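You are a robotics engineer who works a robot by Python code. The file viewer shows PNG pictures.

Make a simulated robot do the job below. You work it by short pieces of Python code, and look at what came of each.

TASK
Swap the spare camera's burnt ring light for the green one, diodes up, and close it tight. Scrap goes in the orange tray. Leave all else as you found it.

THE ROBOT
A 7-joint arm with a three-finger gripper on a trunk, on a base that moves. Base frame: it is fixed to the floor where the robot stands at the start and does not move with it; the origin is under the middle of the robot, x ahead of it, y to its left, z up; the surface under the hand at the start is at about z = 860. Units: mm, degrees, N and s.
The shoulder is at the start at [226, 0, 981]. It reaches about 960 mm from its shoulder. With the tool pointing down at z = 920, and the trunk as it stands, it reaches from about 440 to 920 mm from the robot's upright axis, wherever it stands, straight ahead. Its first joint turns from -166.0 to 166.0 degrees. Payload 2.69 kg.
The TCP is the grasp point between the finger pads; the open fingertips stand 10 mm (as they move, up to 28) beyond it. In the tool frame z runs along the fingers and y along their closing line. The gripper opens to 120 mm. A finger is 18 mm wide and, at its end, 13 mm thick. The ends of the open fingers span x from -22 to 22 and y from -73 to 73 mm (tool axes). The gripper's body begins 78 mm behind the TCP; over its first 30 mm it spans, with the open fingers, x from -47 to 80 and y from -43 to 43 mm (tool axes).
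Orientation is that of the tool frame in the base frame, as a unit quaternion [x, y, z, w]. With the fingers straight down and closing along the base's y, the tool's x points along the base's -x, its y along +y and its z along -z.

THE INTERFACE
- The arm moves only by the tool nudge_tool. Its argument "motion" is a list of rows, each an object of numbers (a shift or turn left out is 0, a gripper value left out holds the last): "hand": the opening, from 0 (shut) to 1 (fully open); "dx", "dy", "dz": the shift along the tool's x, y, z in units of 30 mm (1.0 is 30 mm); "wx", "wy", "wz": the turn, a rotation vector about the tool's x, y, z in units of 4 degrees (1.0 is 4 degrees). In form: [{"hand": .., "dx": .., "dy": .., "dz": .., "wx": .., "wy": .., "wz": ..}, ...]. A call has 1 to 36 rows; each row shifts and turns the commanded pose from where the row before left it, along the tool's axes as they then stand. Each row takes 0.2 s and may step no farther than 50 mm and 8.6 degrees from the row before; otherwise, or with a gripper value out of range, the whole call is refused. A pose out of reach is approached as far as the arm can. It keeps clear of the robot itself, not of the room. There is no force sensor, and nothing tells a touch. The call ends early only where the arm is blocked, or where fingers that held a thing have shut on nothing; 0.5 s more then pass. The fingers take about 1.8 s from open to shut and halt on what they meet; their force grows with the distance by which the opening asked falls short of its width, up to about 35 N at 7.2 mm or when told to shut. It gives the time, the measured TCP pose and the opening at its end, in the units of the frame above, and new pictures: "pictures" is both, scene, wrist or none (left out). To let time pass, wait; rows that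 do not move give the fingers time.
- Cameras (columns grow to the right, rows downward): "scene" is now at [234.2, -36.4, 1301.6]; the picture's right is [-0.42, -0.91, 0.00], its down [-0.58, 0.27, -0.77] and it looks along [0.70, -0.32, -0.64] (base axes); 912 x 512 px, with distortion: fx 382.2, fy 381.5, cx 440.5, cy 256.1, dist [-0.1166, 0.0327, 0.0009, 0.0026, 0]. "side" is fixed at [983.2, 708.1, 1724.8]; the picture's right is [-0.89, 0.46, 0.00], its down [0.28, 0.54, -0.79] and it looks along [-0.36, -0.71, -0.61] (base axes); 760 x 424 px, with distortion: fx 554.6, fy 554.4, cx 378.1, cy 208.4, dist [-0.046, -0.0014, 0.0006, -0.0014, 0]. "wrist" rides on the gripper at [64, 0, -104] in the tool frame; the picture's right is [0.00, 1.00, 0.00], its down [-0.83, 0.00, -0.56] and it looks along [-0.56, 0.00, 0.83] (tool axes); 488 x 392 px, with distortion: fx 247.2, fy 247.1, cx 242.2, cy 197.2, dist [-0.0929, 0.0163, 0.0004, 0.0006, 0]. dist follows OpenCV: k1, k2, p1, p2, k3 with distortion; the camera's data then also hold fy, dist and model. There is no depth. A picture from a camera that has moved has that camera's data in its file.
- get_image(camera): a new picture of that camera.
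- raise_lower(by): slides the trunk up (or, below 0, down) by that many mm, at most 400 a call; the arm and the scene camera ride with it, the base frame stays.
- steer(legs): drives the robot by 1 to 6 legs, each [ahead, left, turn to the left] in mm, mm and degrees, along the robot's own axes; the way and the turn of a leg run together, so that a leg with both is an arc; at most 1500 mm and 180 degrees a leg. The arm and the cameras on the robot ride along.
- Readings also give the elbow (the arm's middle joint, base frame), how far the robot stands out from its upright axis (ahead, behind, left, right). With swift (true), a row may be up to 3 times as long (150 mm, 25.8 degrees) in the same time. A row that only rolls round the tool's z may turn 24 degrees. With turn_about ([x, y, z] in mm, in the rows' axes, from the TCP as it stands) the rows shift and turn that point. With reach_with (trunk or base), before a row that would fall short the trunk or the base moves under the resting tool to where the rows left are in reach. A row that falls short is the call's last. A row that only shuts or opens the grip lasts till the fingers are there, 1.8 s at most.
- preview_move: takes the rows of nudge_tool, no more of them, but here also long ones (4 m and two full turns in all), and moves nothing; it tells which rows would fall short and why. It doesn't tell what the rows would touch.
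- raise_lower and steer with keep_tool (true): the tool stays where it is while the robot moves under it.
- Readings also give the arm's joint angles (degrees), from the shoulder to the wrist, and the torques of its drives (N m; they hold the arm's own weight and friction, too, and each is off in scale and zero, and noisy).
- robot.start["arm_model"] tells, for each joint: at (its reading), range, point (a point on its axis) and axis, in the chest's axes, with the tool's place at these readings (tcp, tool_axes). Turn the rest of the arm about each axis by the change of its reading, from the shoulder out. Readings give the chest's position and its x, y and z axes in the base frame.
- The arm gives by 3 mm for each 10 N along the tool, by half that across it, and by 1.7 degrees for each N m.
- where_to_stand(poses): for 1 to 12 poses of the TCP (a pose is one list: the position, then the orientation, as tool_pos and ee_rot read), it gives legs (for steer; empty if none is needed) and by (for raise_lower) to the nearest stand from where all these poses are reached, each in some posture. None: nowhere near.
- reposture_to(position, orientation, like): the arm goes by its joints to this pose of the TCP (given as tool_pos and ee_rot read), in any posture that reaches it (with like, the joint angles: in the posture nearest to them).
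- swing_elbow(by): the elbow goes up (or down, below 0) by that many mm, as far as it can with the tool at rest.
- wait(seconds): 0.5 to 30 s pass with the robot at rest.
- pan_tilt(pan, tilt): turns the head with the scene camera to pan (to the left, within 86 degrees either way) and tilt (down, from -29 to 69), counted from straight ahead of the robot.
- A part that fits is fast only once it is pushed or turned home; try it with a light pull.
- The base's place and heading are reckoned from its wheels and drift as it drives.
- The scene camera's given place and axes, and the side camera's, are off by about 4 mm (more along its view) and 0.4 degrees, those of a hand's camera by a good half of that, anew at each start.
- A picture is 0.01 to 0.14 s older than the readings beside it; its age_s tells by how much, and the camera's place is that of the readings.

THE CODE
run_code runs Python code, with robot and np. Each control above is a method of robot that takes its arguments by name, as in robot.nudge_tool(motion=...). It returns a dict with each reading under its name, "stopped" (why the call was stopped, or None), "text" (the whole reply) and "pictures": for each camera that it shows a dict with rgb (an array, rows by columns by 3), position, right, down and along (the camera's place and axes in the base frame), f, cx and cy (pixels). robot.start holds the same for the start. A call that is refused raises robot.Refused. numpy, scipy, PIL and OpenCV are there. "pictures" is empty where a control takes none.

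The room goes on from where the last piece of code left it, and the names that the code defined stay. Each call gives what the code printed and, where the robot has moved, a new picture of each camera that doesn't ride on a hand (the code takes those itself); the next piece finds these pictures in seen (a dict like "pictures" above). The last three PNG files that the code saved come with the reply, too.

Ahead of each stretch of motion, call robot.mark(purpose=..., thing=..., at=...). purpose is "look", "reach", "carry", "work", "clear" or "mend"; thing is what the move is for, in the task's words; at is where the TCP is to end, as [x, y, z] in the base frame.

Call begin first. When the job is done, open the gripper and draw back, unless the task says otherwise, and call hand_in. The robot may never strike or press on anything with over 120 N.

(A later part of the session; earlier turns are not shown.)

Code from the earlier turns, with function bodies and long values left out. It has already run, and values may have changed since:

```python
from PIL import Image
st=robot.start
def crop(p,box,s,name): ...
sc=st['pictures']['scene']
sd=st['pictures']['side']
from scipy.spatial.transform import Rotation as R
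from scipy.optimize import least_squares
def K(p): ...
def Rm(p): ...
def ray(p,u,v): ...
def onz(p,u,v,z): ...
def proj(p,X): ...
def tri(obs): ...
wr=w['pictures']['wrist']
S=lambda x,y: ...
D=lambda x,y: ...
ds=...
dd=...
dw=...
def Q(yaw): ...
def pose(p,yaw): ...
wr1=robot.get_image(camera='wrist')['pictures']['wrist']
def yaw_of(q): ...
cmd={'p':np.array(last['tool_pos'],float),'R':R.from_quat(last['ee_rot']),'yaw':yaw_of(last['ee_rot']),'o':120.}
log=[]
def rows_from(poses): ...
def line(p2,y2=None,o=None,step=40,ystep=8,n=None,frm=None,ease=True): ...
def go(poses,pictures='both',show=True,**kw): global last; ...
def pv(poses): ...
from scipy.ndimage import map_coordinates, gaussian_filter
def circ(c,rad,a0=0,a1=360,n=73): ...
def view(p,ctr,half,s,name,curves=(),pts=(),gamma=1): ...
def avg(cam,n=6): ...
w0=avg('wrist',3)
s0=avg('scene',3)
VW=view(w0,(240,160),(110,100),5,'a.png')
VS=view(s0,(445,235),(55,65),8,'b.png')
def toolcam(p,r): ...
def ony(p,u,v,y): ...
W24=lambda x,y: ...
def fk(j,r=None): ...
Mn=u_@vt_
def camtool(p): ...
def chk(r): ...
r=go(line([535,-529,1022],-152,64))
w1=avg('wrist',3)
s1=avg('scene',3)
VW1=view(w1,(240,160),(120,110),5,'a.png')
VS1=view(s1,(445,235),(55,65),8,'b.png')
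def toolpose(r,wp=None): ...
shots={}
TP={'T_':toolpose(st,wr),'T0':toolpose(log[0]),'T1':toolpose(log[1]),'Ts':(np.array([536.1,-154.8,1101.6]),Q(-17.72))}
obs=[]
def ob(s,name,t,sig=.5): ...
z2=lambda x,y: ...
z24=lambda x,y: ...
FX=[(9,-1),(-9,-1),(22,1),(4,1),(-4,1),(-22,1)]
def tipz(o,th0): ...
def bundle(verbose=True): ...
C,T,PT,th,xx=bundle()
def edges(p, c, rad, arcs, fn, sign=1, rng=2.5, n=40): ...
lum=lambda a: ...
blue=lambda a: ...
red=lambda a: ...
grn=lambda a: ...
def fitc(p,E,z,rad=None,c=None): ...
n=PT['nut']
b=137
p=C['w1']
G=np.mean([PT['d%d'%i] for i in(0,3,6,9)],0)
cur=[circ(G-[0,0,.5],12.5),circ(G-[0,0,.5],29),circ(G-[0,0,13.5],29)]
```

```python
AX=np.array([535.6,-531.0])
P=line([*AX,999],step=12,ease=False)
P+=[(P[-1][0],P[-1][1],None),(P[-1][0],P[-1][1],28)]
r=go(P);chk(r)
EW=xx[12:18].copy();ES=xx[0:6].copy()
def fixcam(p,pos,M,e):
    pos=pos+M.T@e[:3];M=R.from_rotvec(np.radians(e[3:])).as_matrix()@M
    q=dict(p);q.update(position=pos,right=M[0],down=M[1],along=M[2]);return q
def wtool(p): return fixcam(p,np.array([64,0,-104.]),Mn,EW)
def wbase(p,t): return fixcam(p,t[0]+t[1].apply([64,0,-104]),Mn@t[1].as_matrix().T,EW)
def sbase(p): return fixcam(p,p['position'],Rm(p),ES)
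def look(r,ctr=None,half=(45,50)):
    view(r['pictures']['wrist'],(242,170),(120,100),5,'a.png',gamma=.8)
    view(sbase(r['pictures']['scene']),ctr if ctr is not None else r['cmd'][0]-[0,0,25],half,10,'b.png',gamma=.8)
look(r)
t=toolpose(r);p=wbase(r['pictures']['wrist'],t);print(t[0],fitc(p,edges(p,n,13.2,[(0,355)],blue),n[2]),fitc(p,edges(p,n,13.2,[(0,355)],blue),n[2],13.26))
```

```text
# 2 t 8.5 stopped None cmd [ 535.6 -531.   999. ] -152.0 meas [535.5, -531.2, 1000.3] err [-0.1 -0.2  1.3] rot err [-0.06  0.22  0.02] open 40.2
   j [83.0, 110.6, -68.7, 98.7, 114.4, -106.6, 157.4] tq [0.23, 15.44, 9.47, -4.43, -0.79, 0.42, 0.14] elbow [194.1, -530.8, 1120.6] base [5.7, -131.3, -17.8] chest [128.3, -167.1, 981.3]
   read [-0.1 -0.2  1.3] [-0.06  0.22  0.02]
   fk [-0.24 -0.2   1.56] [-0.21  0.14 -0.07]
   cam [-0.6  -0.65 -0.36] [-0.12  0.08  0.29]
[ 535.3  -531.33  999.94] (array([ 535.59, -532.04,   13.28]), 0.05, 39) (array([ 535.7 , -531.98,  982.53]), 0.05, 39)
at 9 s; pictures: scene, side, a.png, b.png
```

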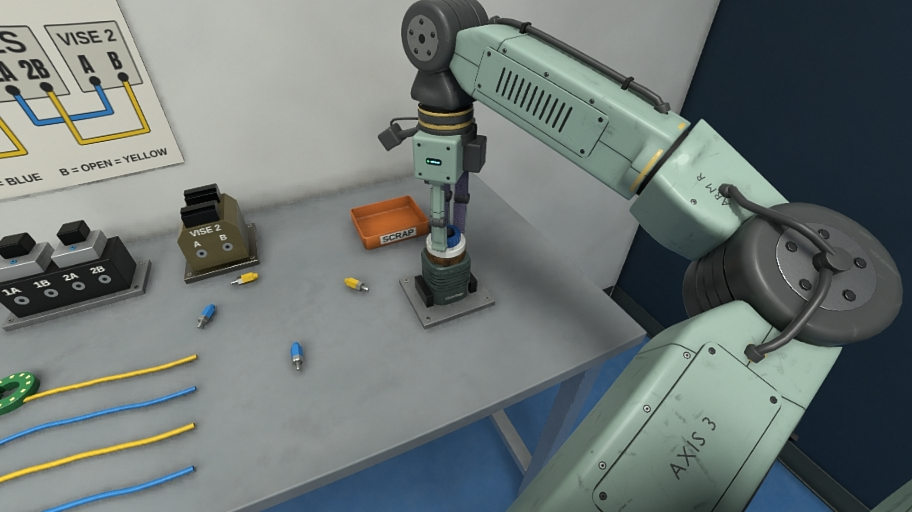

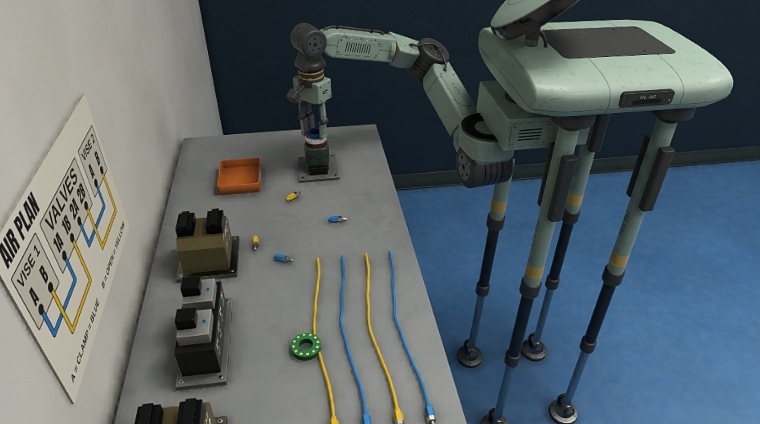

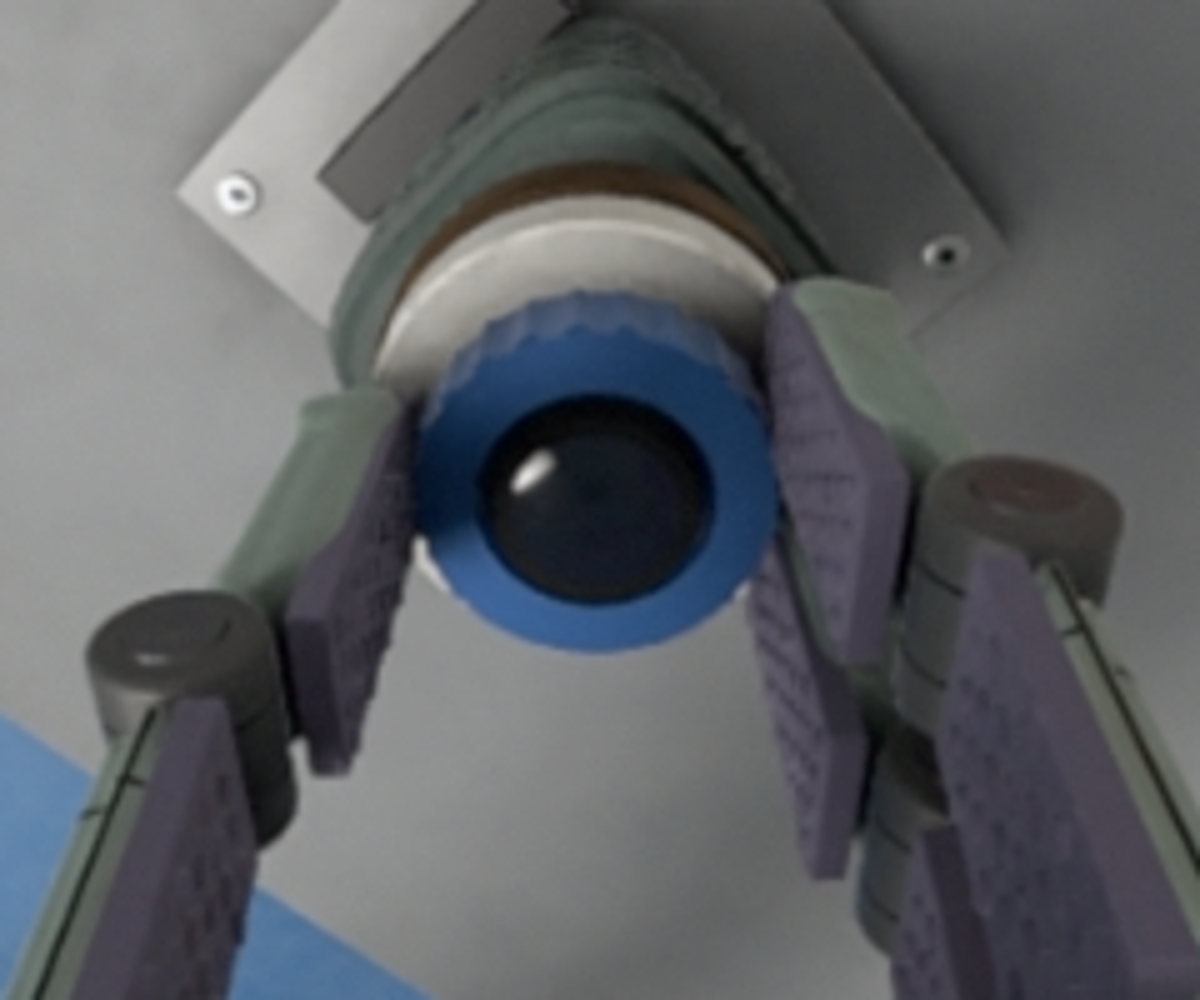

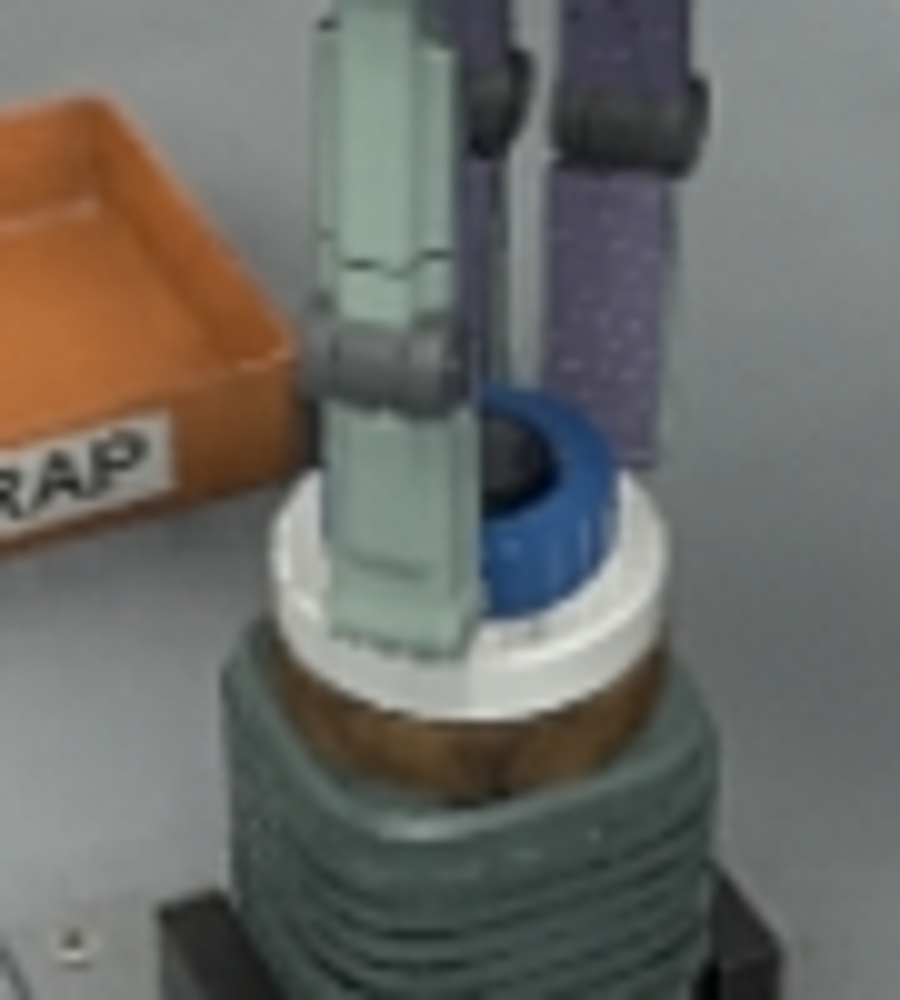

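```python
AX=np.array([535.5,-531.3])
robot.mark(purpose='work',thing="unscrew the spare camera's blue lock nut",at=[535.5,-531.3,1003])
r=go(line([*AX,999.4],-114.5,n=5,ease=False));chk(r)
def nutin(r,z=17.6):
    p=wtool(r['pictures']['wrist']);c=np.array([0,.6,z])
    for i in range(2):
        x=fitc(p,edges(p,c,13.26,[(0,355)],blue),z)[0];c=np.array([x[0],x[1],z])
    E=edges(p,c,13.26,[(0,355)],blue,n=72)
    return fitc(p,E,z),fitc(p,E,z,13.26)
def pair(rs,name='a.png',ctr=(242,160),half=(60,60),s=5,gamma=.8):
    ims=[view(q['pictures']['wrist'] if 'pictures' in q else q,ctr,half,s,None,gamma=gamma).im for q in rs]
    Image.fromarray(np.hstack([np.array(i) for i in ims])).save(name)
look(r);pair([log[2],r],'c.png');print(nutin(log[2]),nutin(r))
```

```text
# 3 t 9.9 stopped None cmd [ 535.5 -531.3  999.4] -114.5 meas [535.0, -531.5, 1000.4] err [-0.5 -0.2  1. ] rot err [-0.16  0.03 -0.41] open 40.2
   j [82.3, 108.5, -67.0, 98.9, 112.8, -108.5, 121.2] tq [-0.43, 15.29, 9.95, -3.0, -0.17, 0.01, -0.01] elbow [192.7, -533.8, 1107.8] base [5.7, -131.4, -17.8] chest [128.4, -167.4, 981.3]
   read [-0.5 -0.2  1. ] [-0.16  0.03 -0.41]
   fk [-0.66 -0.03  0.94] [-0.2  -0.01 -0.42]
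   cam [-1.33  0.19  0.25] [ 0.04 -0.01 -0.1 ]
((array([ 0.02,  0.74, 13.26]), 0.05, 71), (array([ 0.02,  0.74, 17.6 ]), 0.05, 71)) ((array([ 0.02,  0.79, 13.27]), 0.06, 71), (array([ 0.07,  0.79, 17.51]), 0.06, 71))
at 10 s; pictures: scene, side, a.png, b.png, c.png
```

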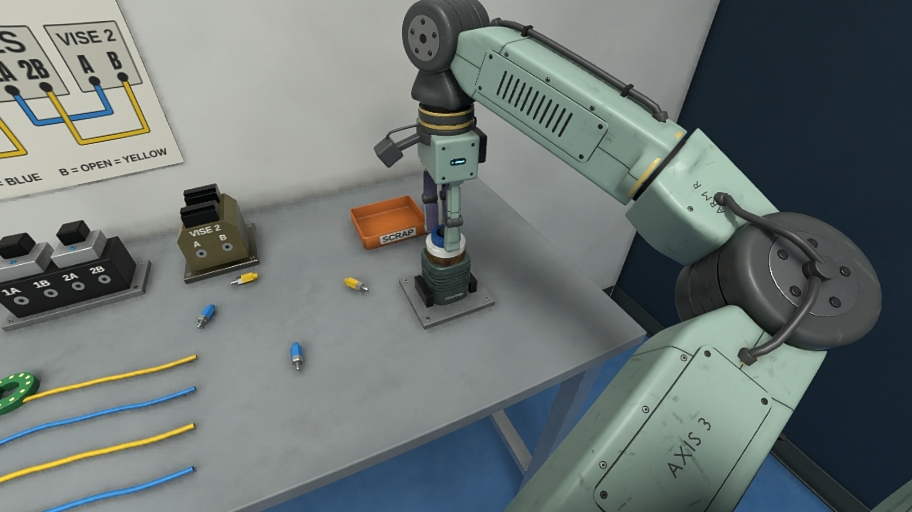

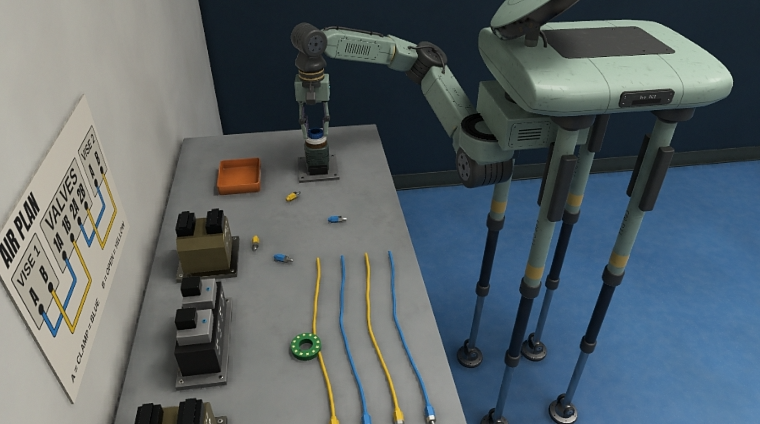

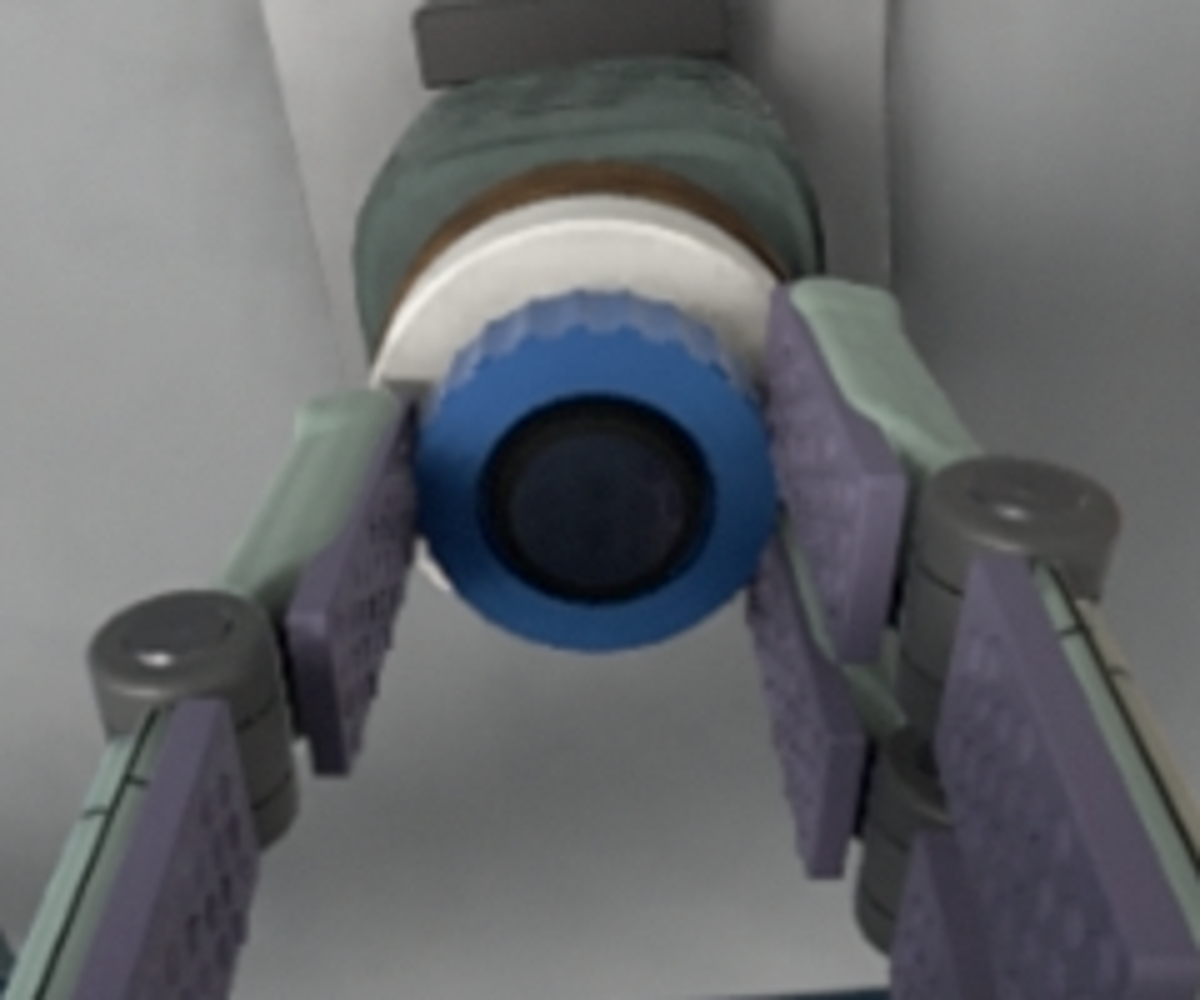

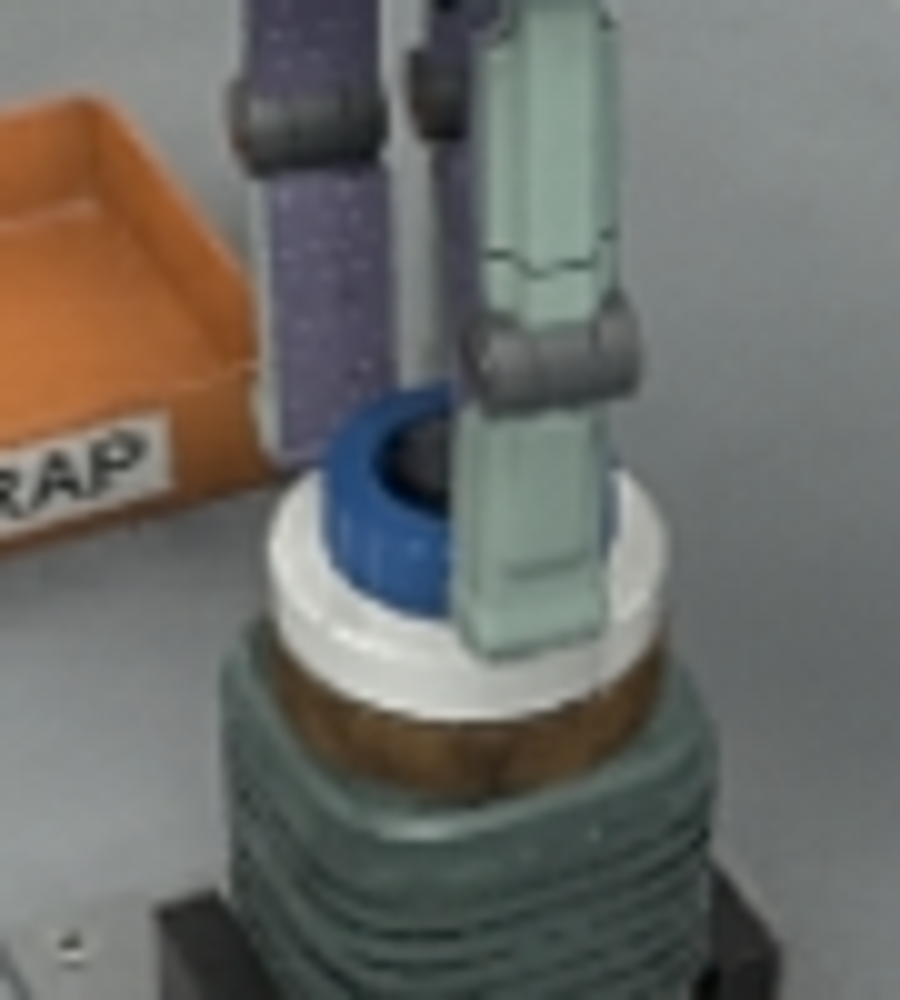

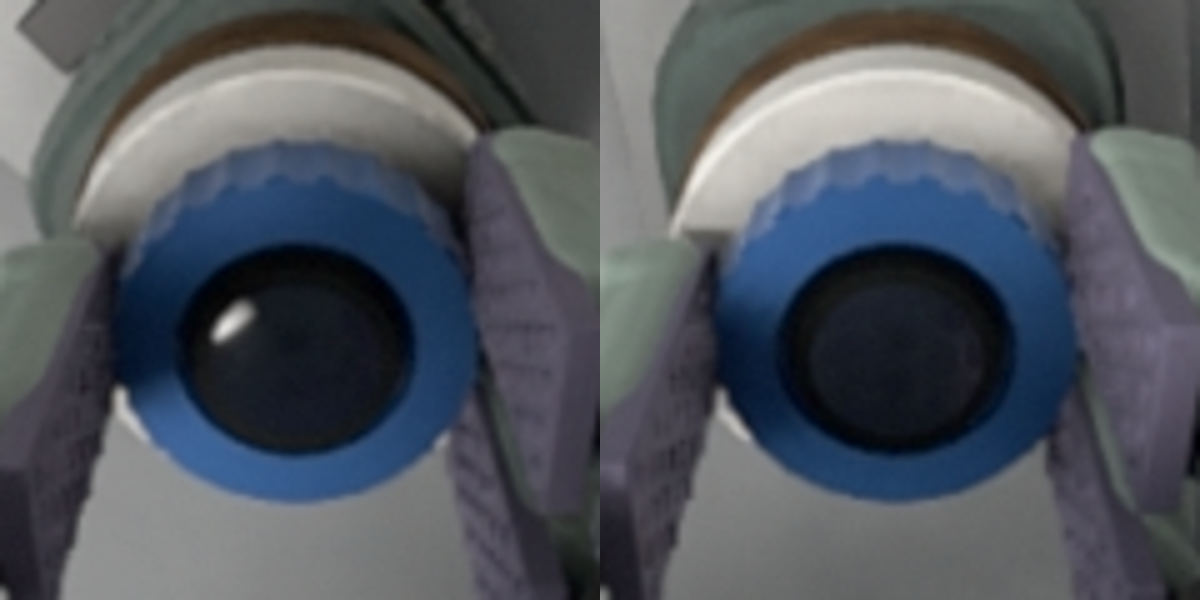

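```python
def screw(y2,z2,frm=None,roll=16,k=3):
    # pure roll rows, every k-th row a short one that also follows the thread
    p,y=(cmd['p'].copy(),cmd['yaw']) if frm is None else (np.array(frm[0],float),frm[1])
    wts=[]
    while sum(wts)<abs(y2-y): wts.append(8.4 if len(wts)%k==0 else roll)
    sc_=(y2-y)/sum(wts);nz=sum(1 for w_ in wts if w_==8.4);dz=(z2-p[2])/nz;out=[]
    for w_ in wts:
        y+=w_*sc_
        if w_==8.4: p=p+[0,0,dz]
        out.append((p.copy(),y,None))
    return out
P=screw(28,1000.8);pv(P)
r=go(P);chk(r);look(r);pair([log[2],r],'c.png');print(nutin(r))
```

```text
every row is in reach
# 4 t 12.5 stopped None cmd [ 535.5 -531.3 1000.8] 28.0 meas [535.7, -534.1, 1000.7] err [ 0.2 -2.8 -0.1] rot err [ 0.14 -0.08 -0.12] open 40.2
   j [82.1, 108.1, -66.7, 98.5, 112.6, -108.9, -21.8] tq [-0.16, 15.67, 9.5, -2.5, 0.72, -0.72, 0.0] elbow [195.9, -536.3, 1104.7] base [5.7, -131.4, -17.8] chest [128.6, -167.6, 981.0]
   read [ 0.2 -2.8 -0.1] [ 0.14 -0.08 -0.12]
   fk [-0.05 -1.49 -0.22] [ 0.07 -0.11 -0.04]
   cam [-1.43 -2.5  -0.22] [ 0.07 -0.04  0.23]
((array([ 0.05,  0.81, 13.24]), 0.04, 71), (array([-0.06,  0.81, 17.8 ]), 0.04, 71))
at 13 s; pictures: scene, side, a.png, b.png, c.png
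```

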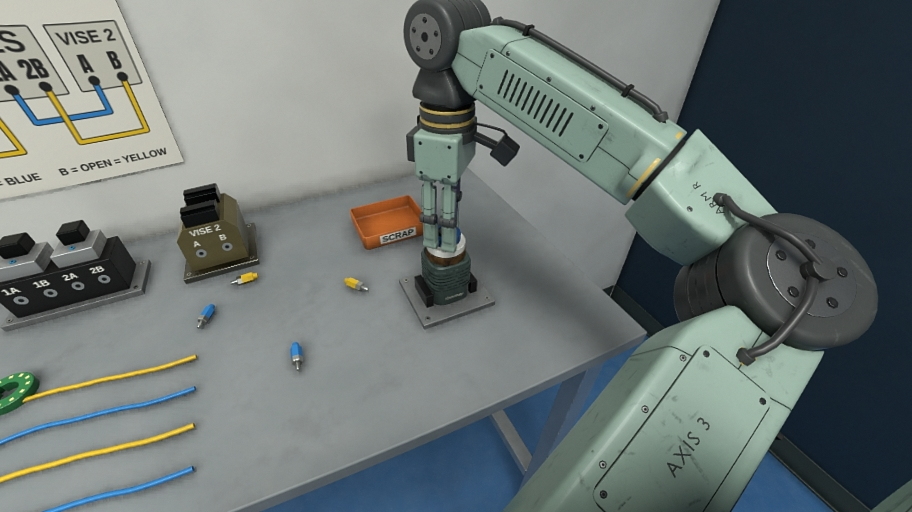

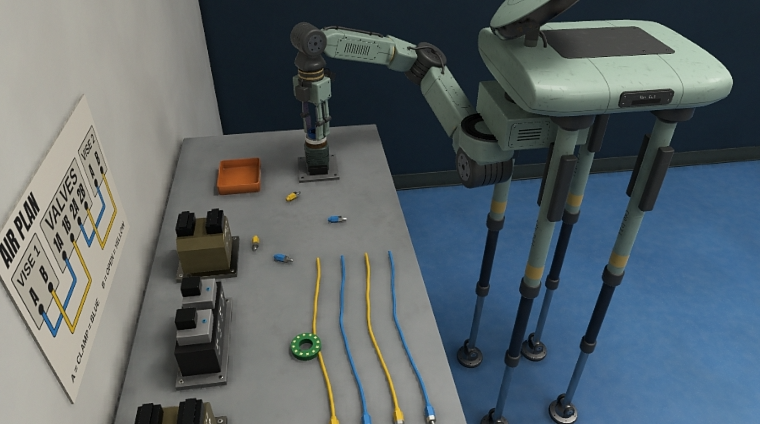

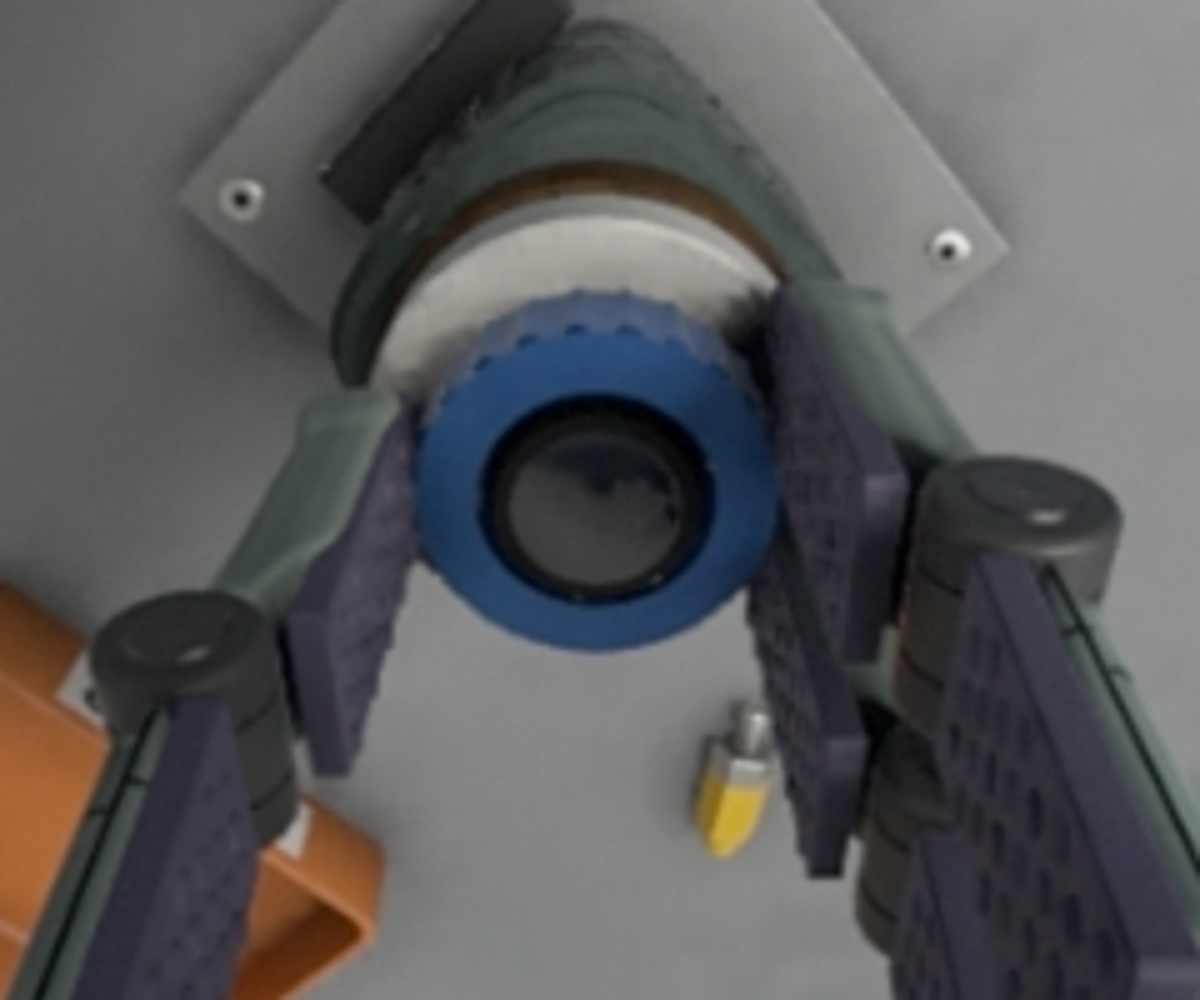

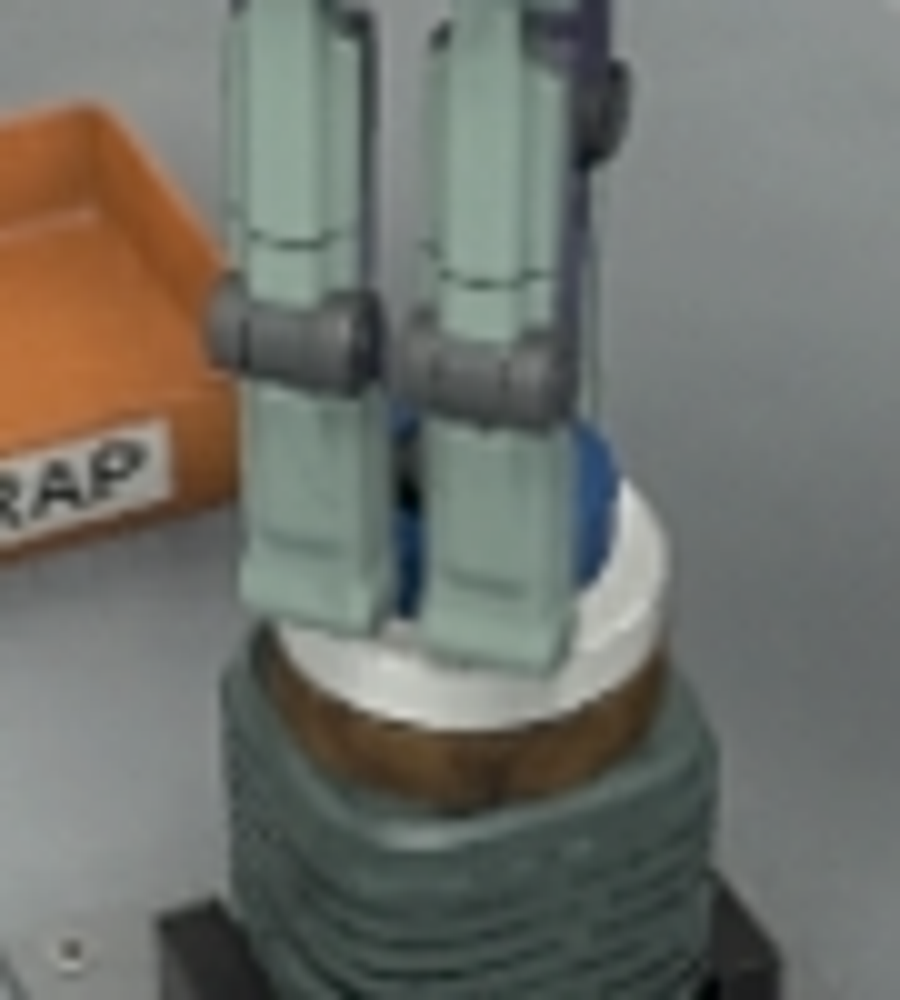

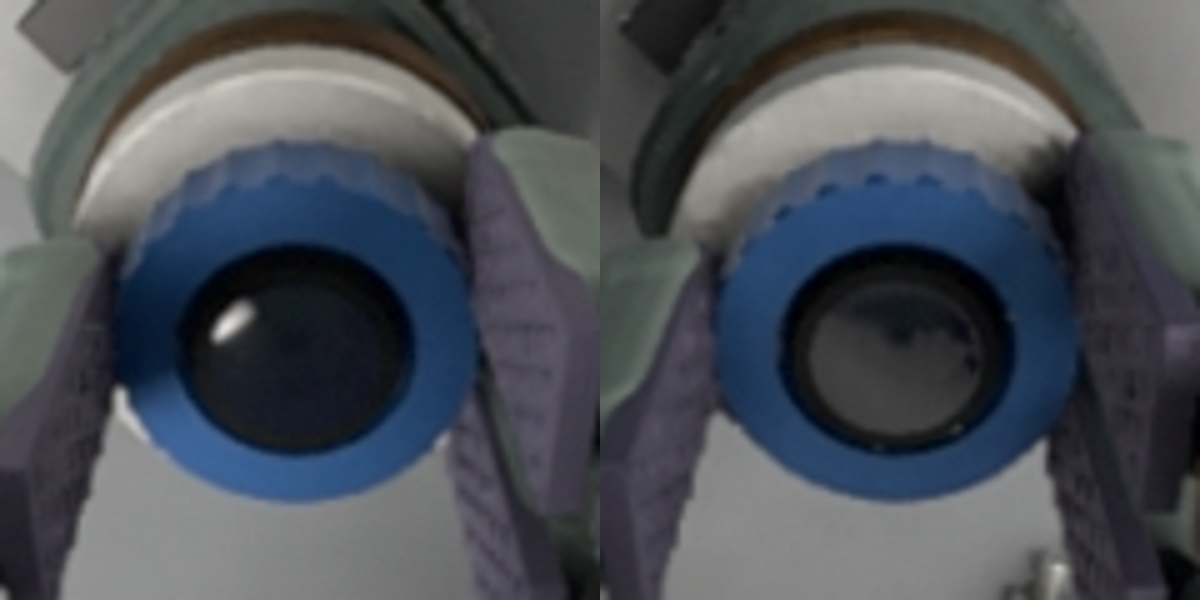

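```python
P=screw(172,1002.4);pv(P)
r=go(P);chk(r);look(r);pair([log[4],r],'c.png');print(nutin(r))
```

```text
every row is in reach
# 5 t 15.1 stopped None cmd [ 535.5 -531.3 1002.4] 172.0 meas [535.6, -531.3, 1000.7] err [ 0.1  0.  -1.7] rot err [0.01 0.11 0.09] open 40.2
   j [80.6, 105.6, -64.4, 98.4, 110.6, -112.0, -164.5] tq [0.94, 17.22, 10.79, -4.3, -0.54, -0.71, -0.01] elbow [205.4, -542.7, 1092.3] base [5.7, -131.3, -17.8] chest [128.9, -167.8, 980.7]
   read [ 0.1  0.  -1.7] [0.01 0.11 0.09]
   fk [ 0.29 -0.28 -0.3 ] [-0.02  0.16  0.04]
   cam [-0.77  0.33 -1.77] [-0.03  0.03  0.29]
((array([ 0.11,  0.79, 13.17]), 0.03, 71), (array([-0.3 ,  0.78, 18.38]), 0.03, 71))
at 15 s; pictures: scene, side, a.png, b.png, c.png
```

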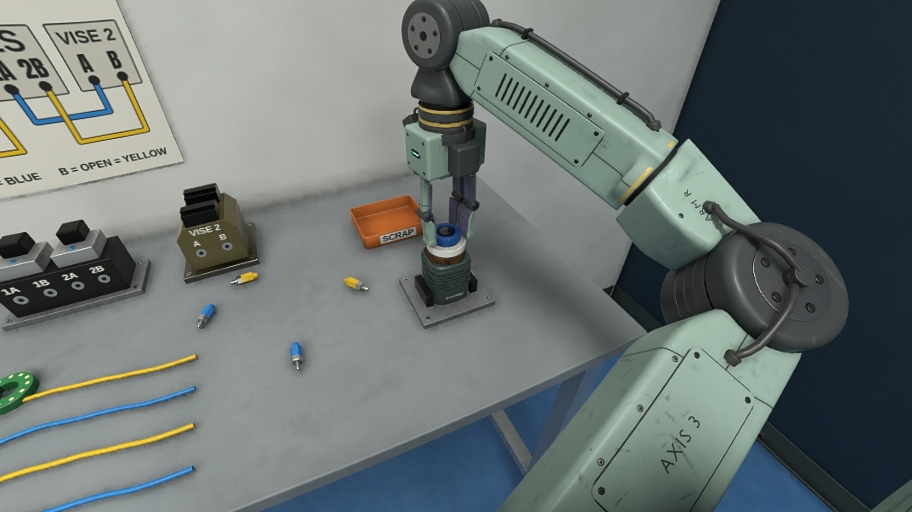

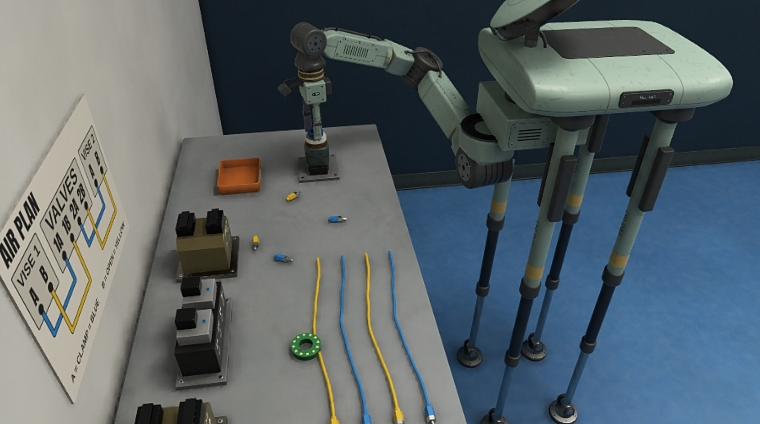

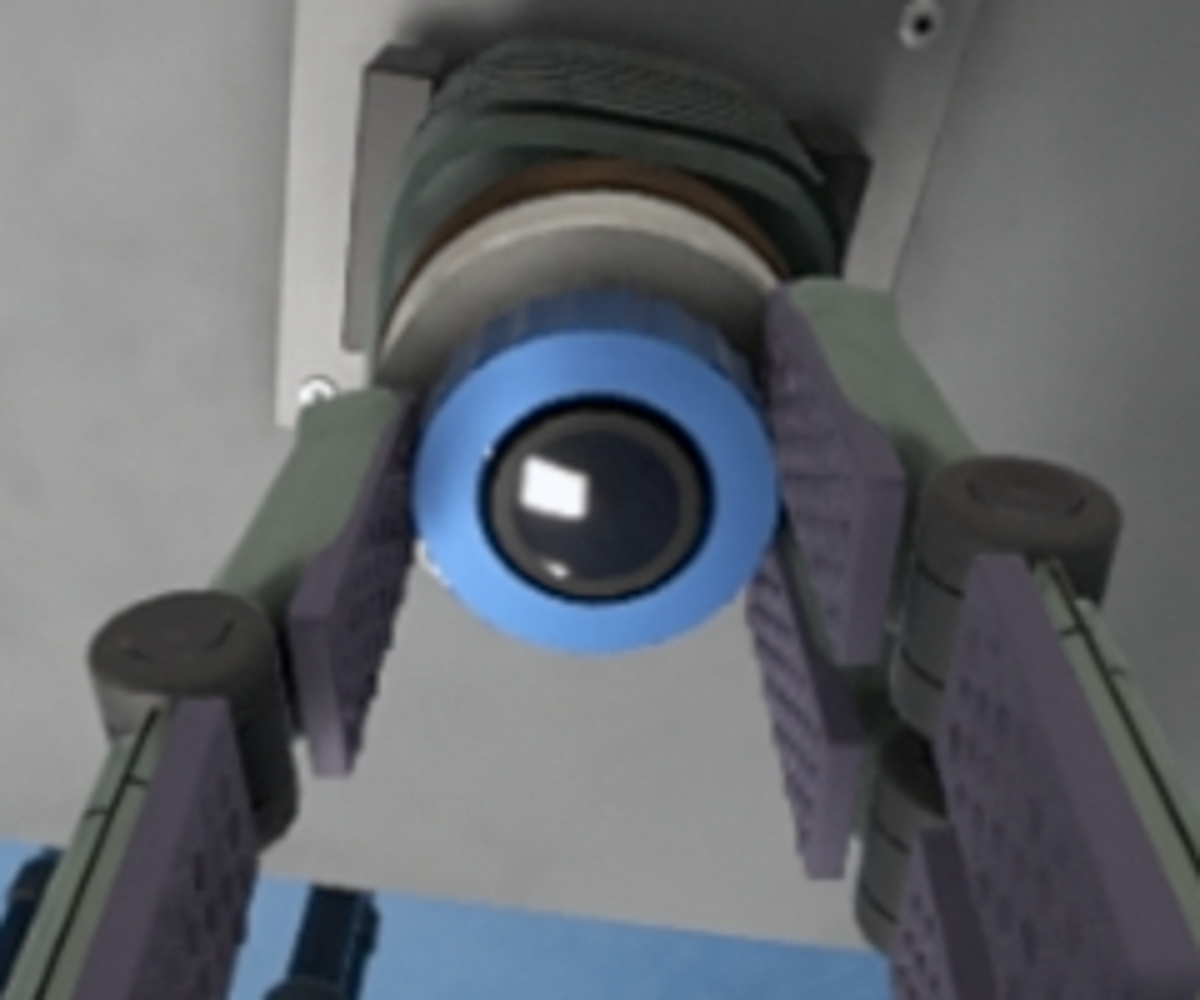

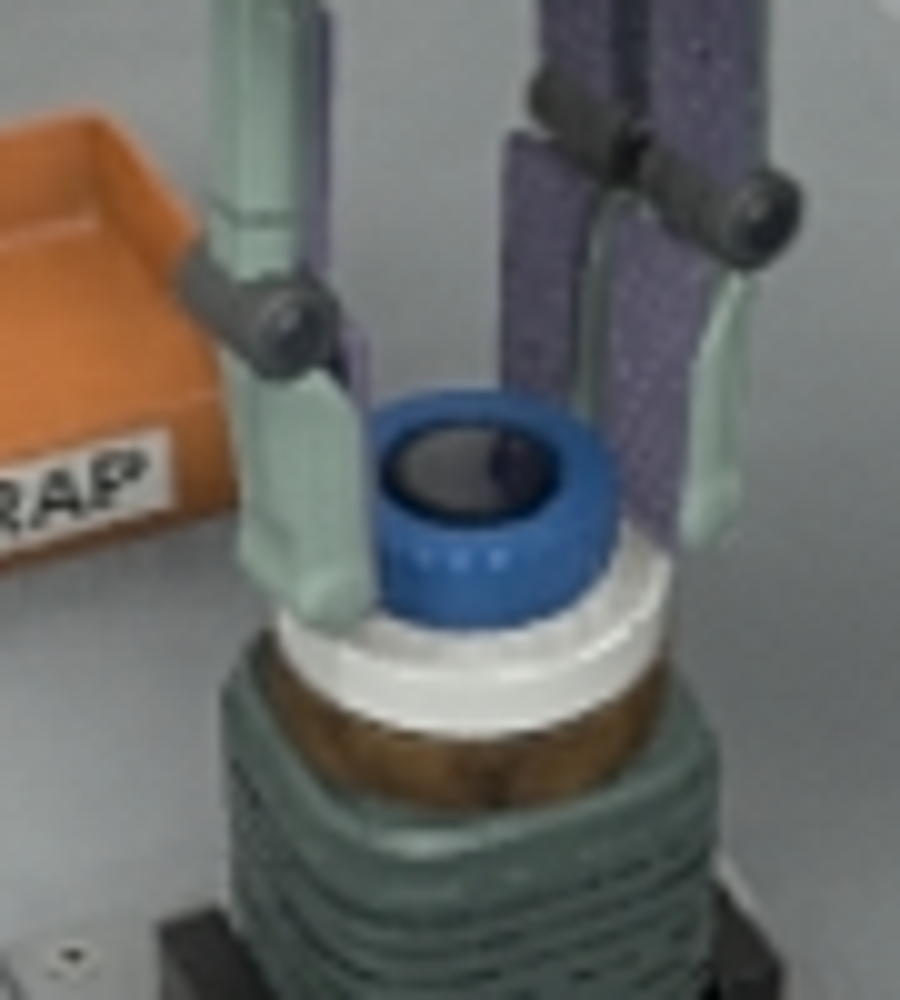

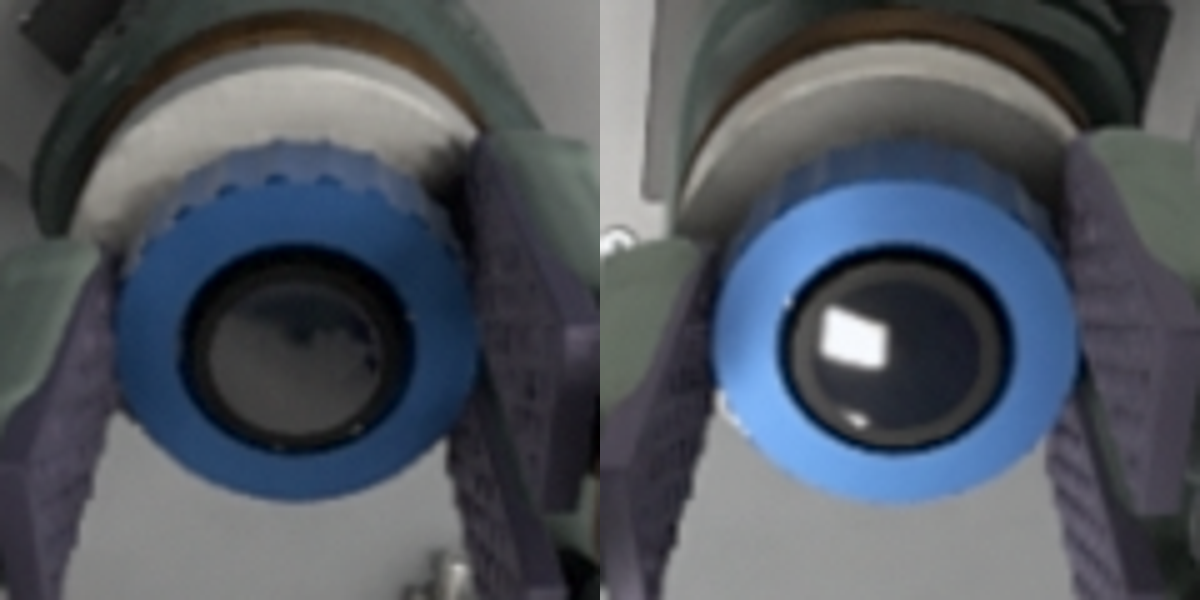

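```python
def roll(y2,frm=None,step=22,o=None):
    p,y=(cmd['p'].copy(),cmd['yaw']) if frm is None else (np.array(frm[0],float),frm[1])
    n=int(np.ceil(abs(y2-y)/step));return [(p.copy(),y+(y2-y)*(i+1)/n,o) for i in range(n)]
def grip(o,frm=None):
    p,y=(cmd['p'].copy(),cmd['yaw']) if frm is None else (np.array(frm[0],float),frm[1])
    return [(p,y,o)]
P=line([*AX,1000.4]);P+=grip(54,P[-1]);P+=roll(-152,P[-1])
pv(P);r=go(P);chk(r);print(nutin(r))
if r['stopped'] is None and abs(yaw_of(r['ee_rot'])+152)<2:
    P=grip(28);P+=screw(-32,1002.4,P[-1])
    r=go(P);chk(r);print(nutin(r))
look(r);pair([log[-2],r],'c.png')
```

```text
every row is in reach
# 6 t 19.5 stopped None cmd [ 535.5 -531.3 1000.4] -152.0 meas [534.6, -533.0, 1001.6] err [-0.9 -1.7  1.2] rot err [-0.03  0.11  0.02] open 54.0
   j [84.0, 113.0, -70.6, 98.5, 116.5, -104.3, 156.1] tq [-0.06, 15.33, 9.29, -3.82, -0.01, -0.04, 0.13] elbow [187.6, -525.8, 1133.4] base [5.7, -131.3, -17.8] chest [128.5, -167.8, 980.9]
   read [-0.9 -1.7  1.2] [-0.03  0.11  0.02]
   fk [-0.22 -1.07 -0.22] [ 0.06  0.14 -0.1 ]
   cam [-2.38 -2.    0.27] [0.07 0.01 0.08]
((array([ 0.1 , -0.01, 13.34]), 0.03, 71), (array([ 0.46, -0.01, 16.91]), 0.03, 71))
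# 7 t 22.5 stopped None cmd [ 535.5 -531.3 1002.4] -32.0 meas [535.1, -532.8, 1001.1] err [-0.4 -1.5 -1.3] rot err [-0.02  0.36 -0.05] open 40.3
   j [82.3, 109.3, -67.5, 98.3, 113.5, -108.4, 37.8] tq [-0.43, 17.77, 12.62, -4.25, -0.33, 0.02, 0.11] elbow [197.8, -535.9, 1112.5] base [5.7, -131.4, -17.8] chest [128.9, -168.1, 980.3]
   read [-0.4 -1.5 -1.3] [-0.02  0.36 -0.05]
   fk [-0.25 -1.31 -1.26] [-0.01  0.38  0.02]
   cam [-0.98 -0.79 -2.21] [0.16 0.44 0.24]
((array([-0.64,  0.68, 13.37]), 0.05, 71), (array([-0.11,  0.68, 16.63]), 0.05, 71))
at 23 s; pictures: scene, side, a.png, b.png, c.png
```

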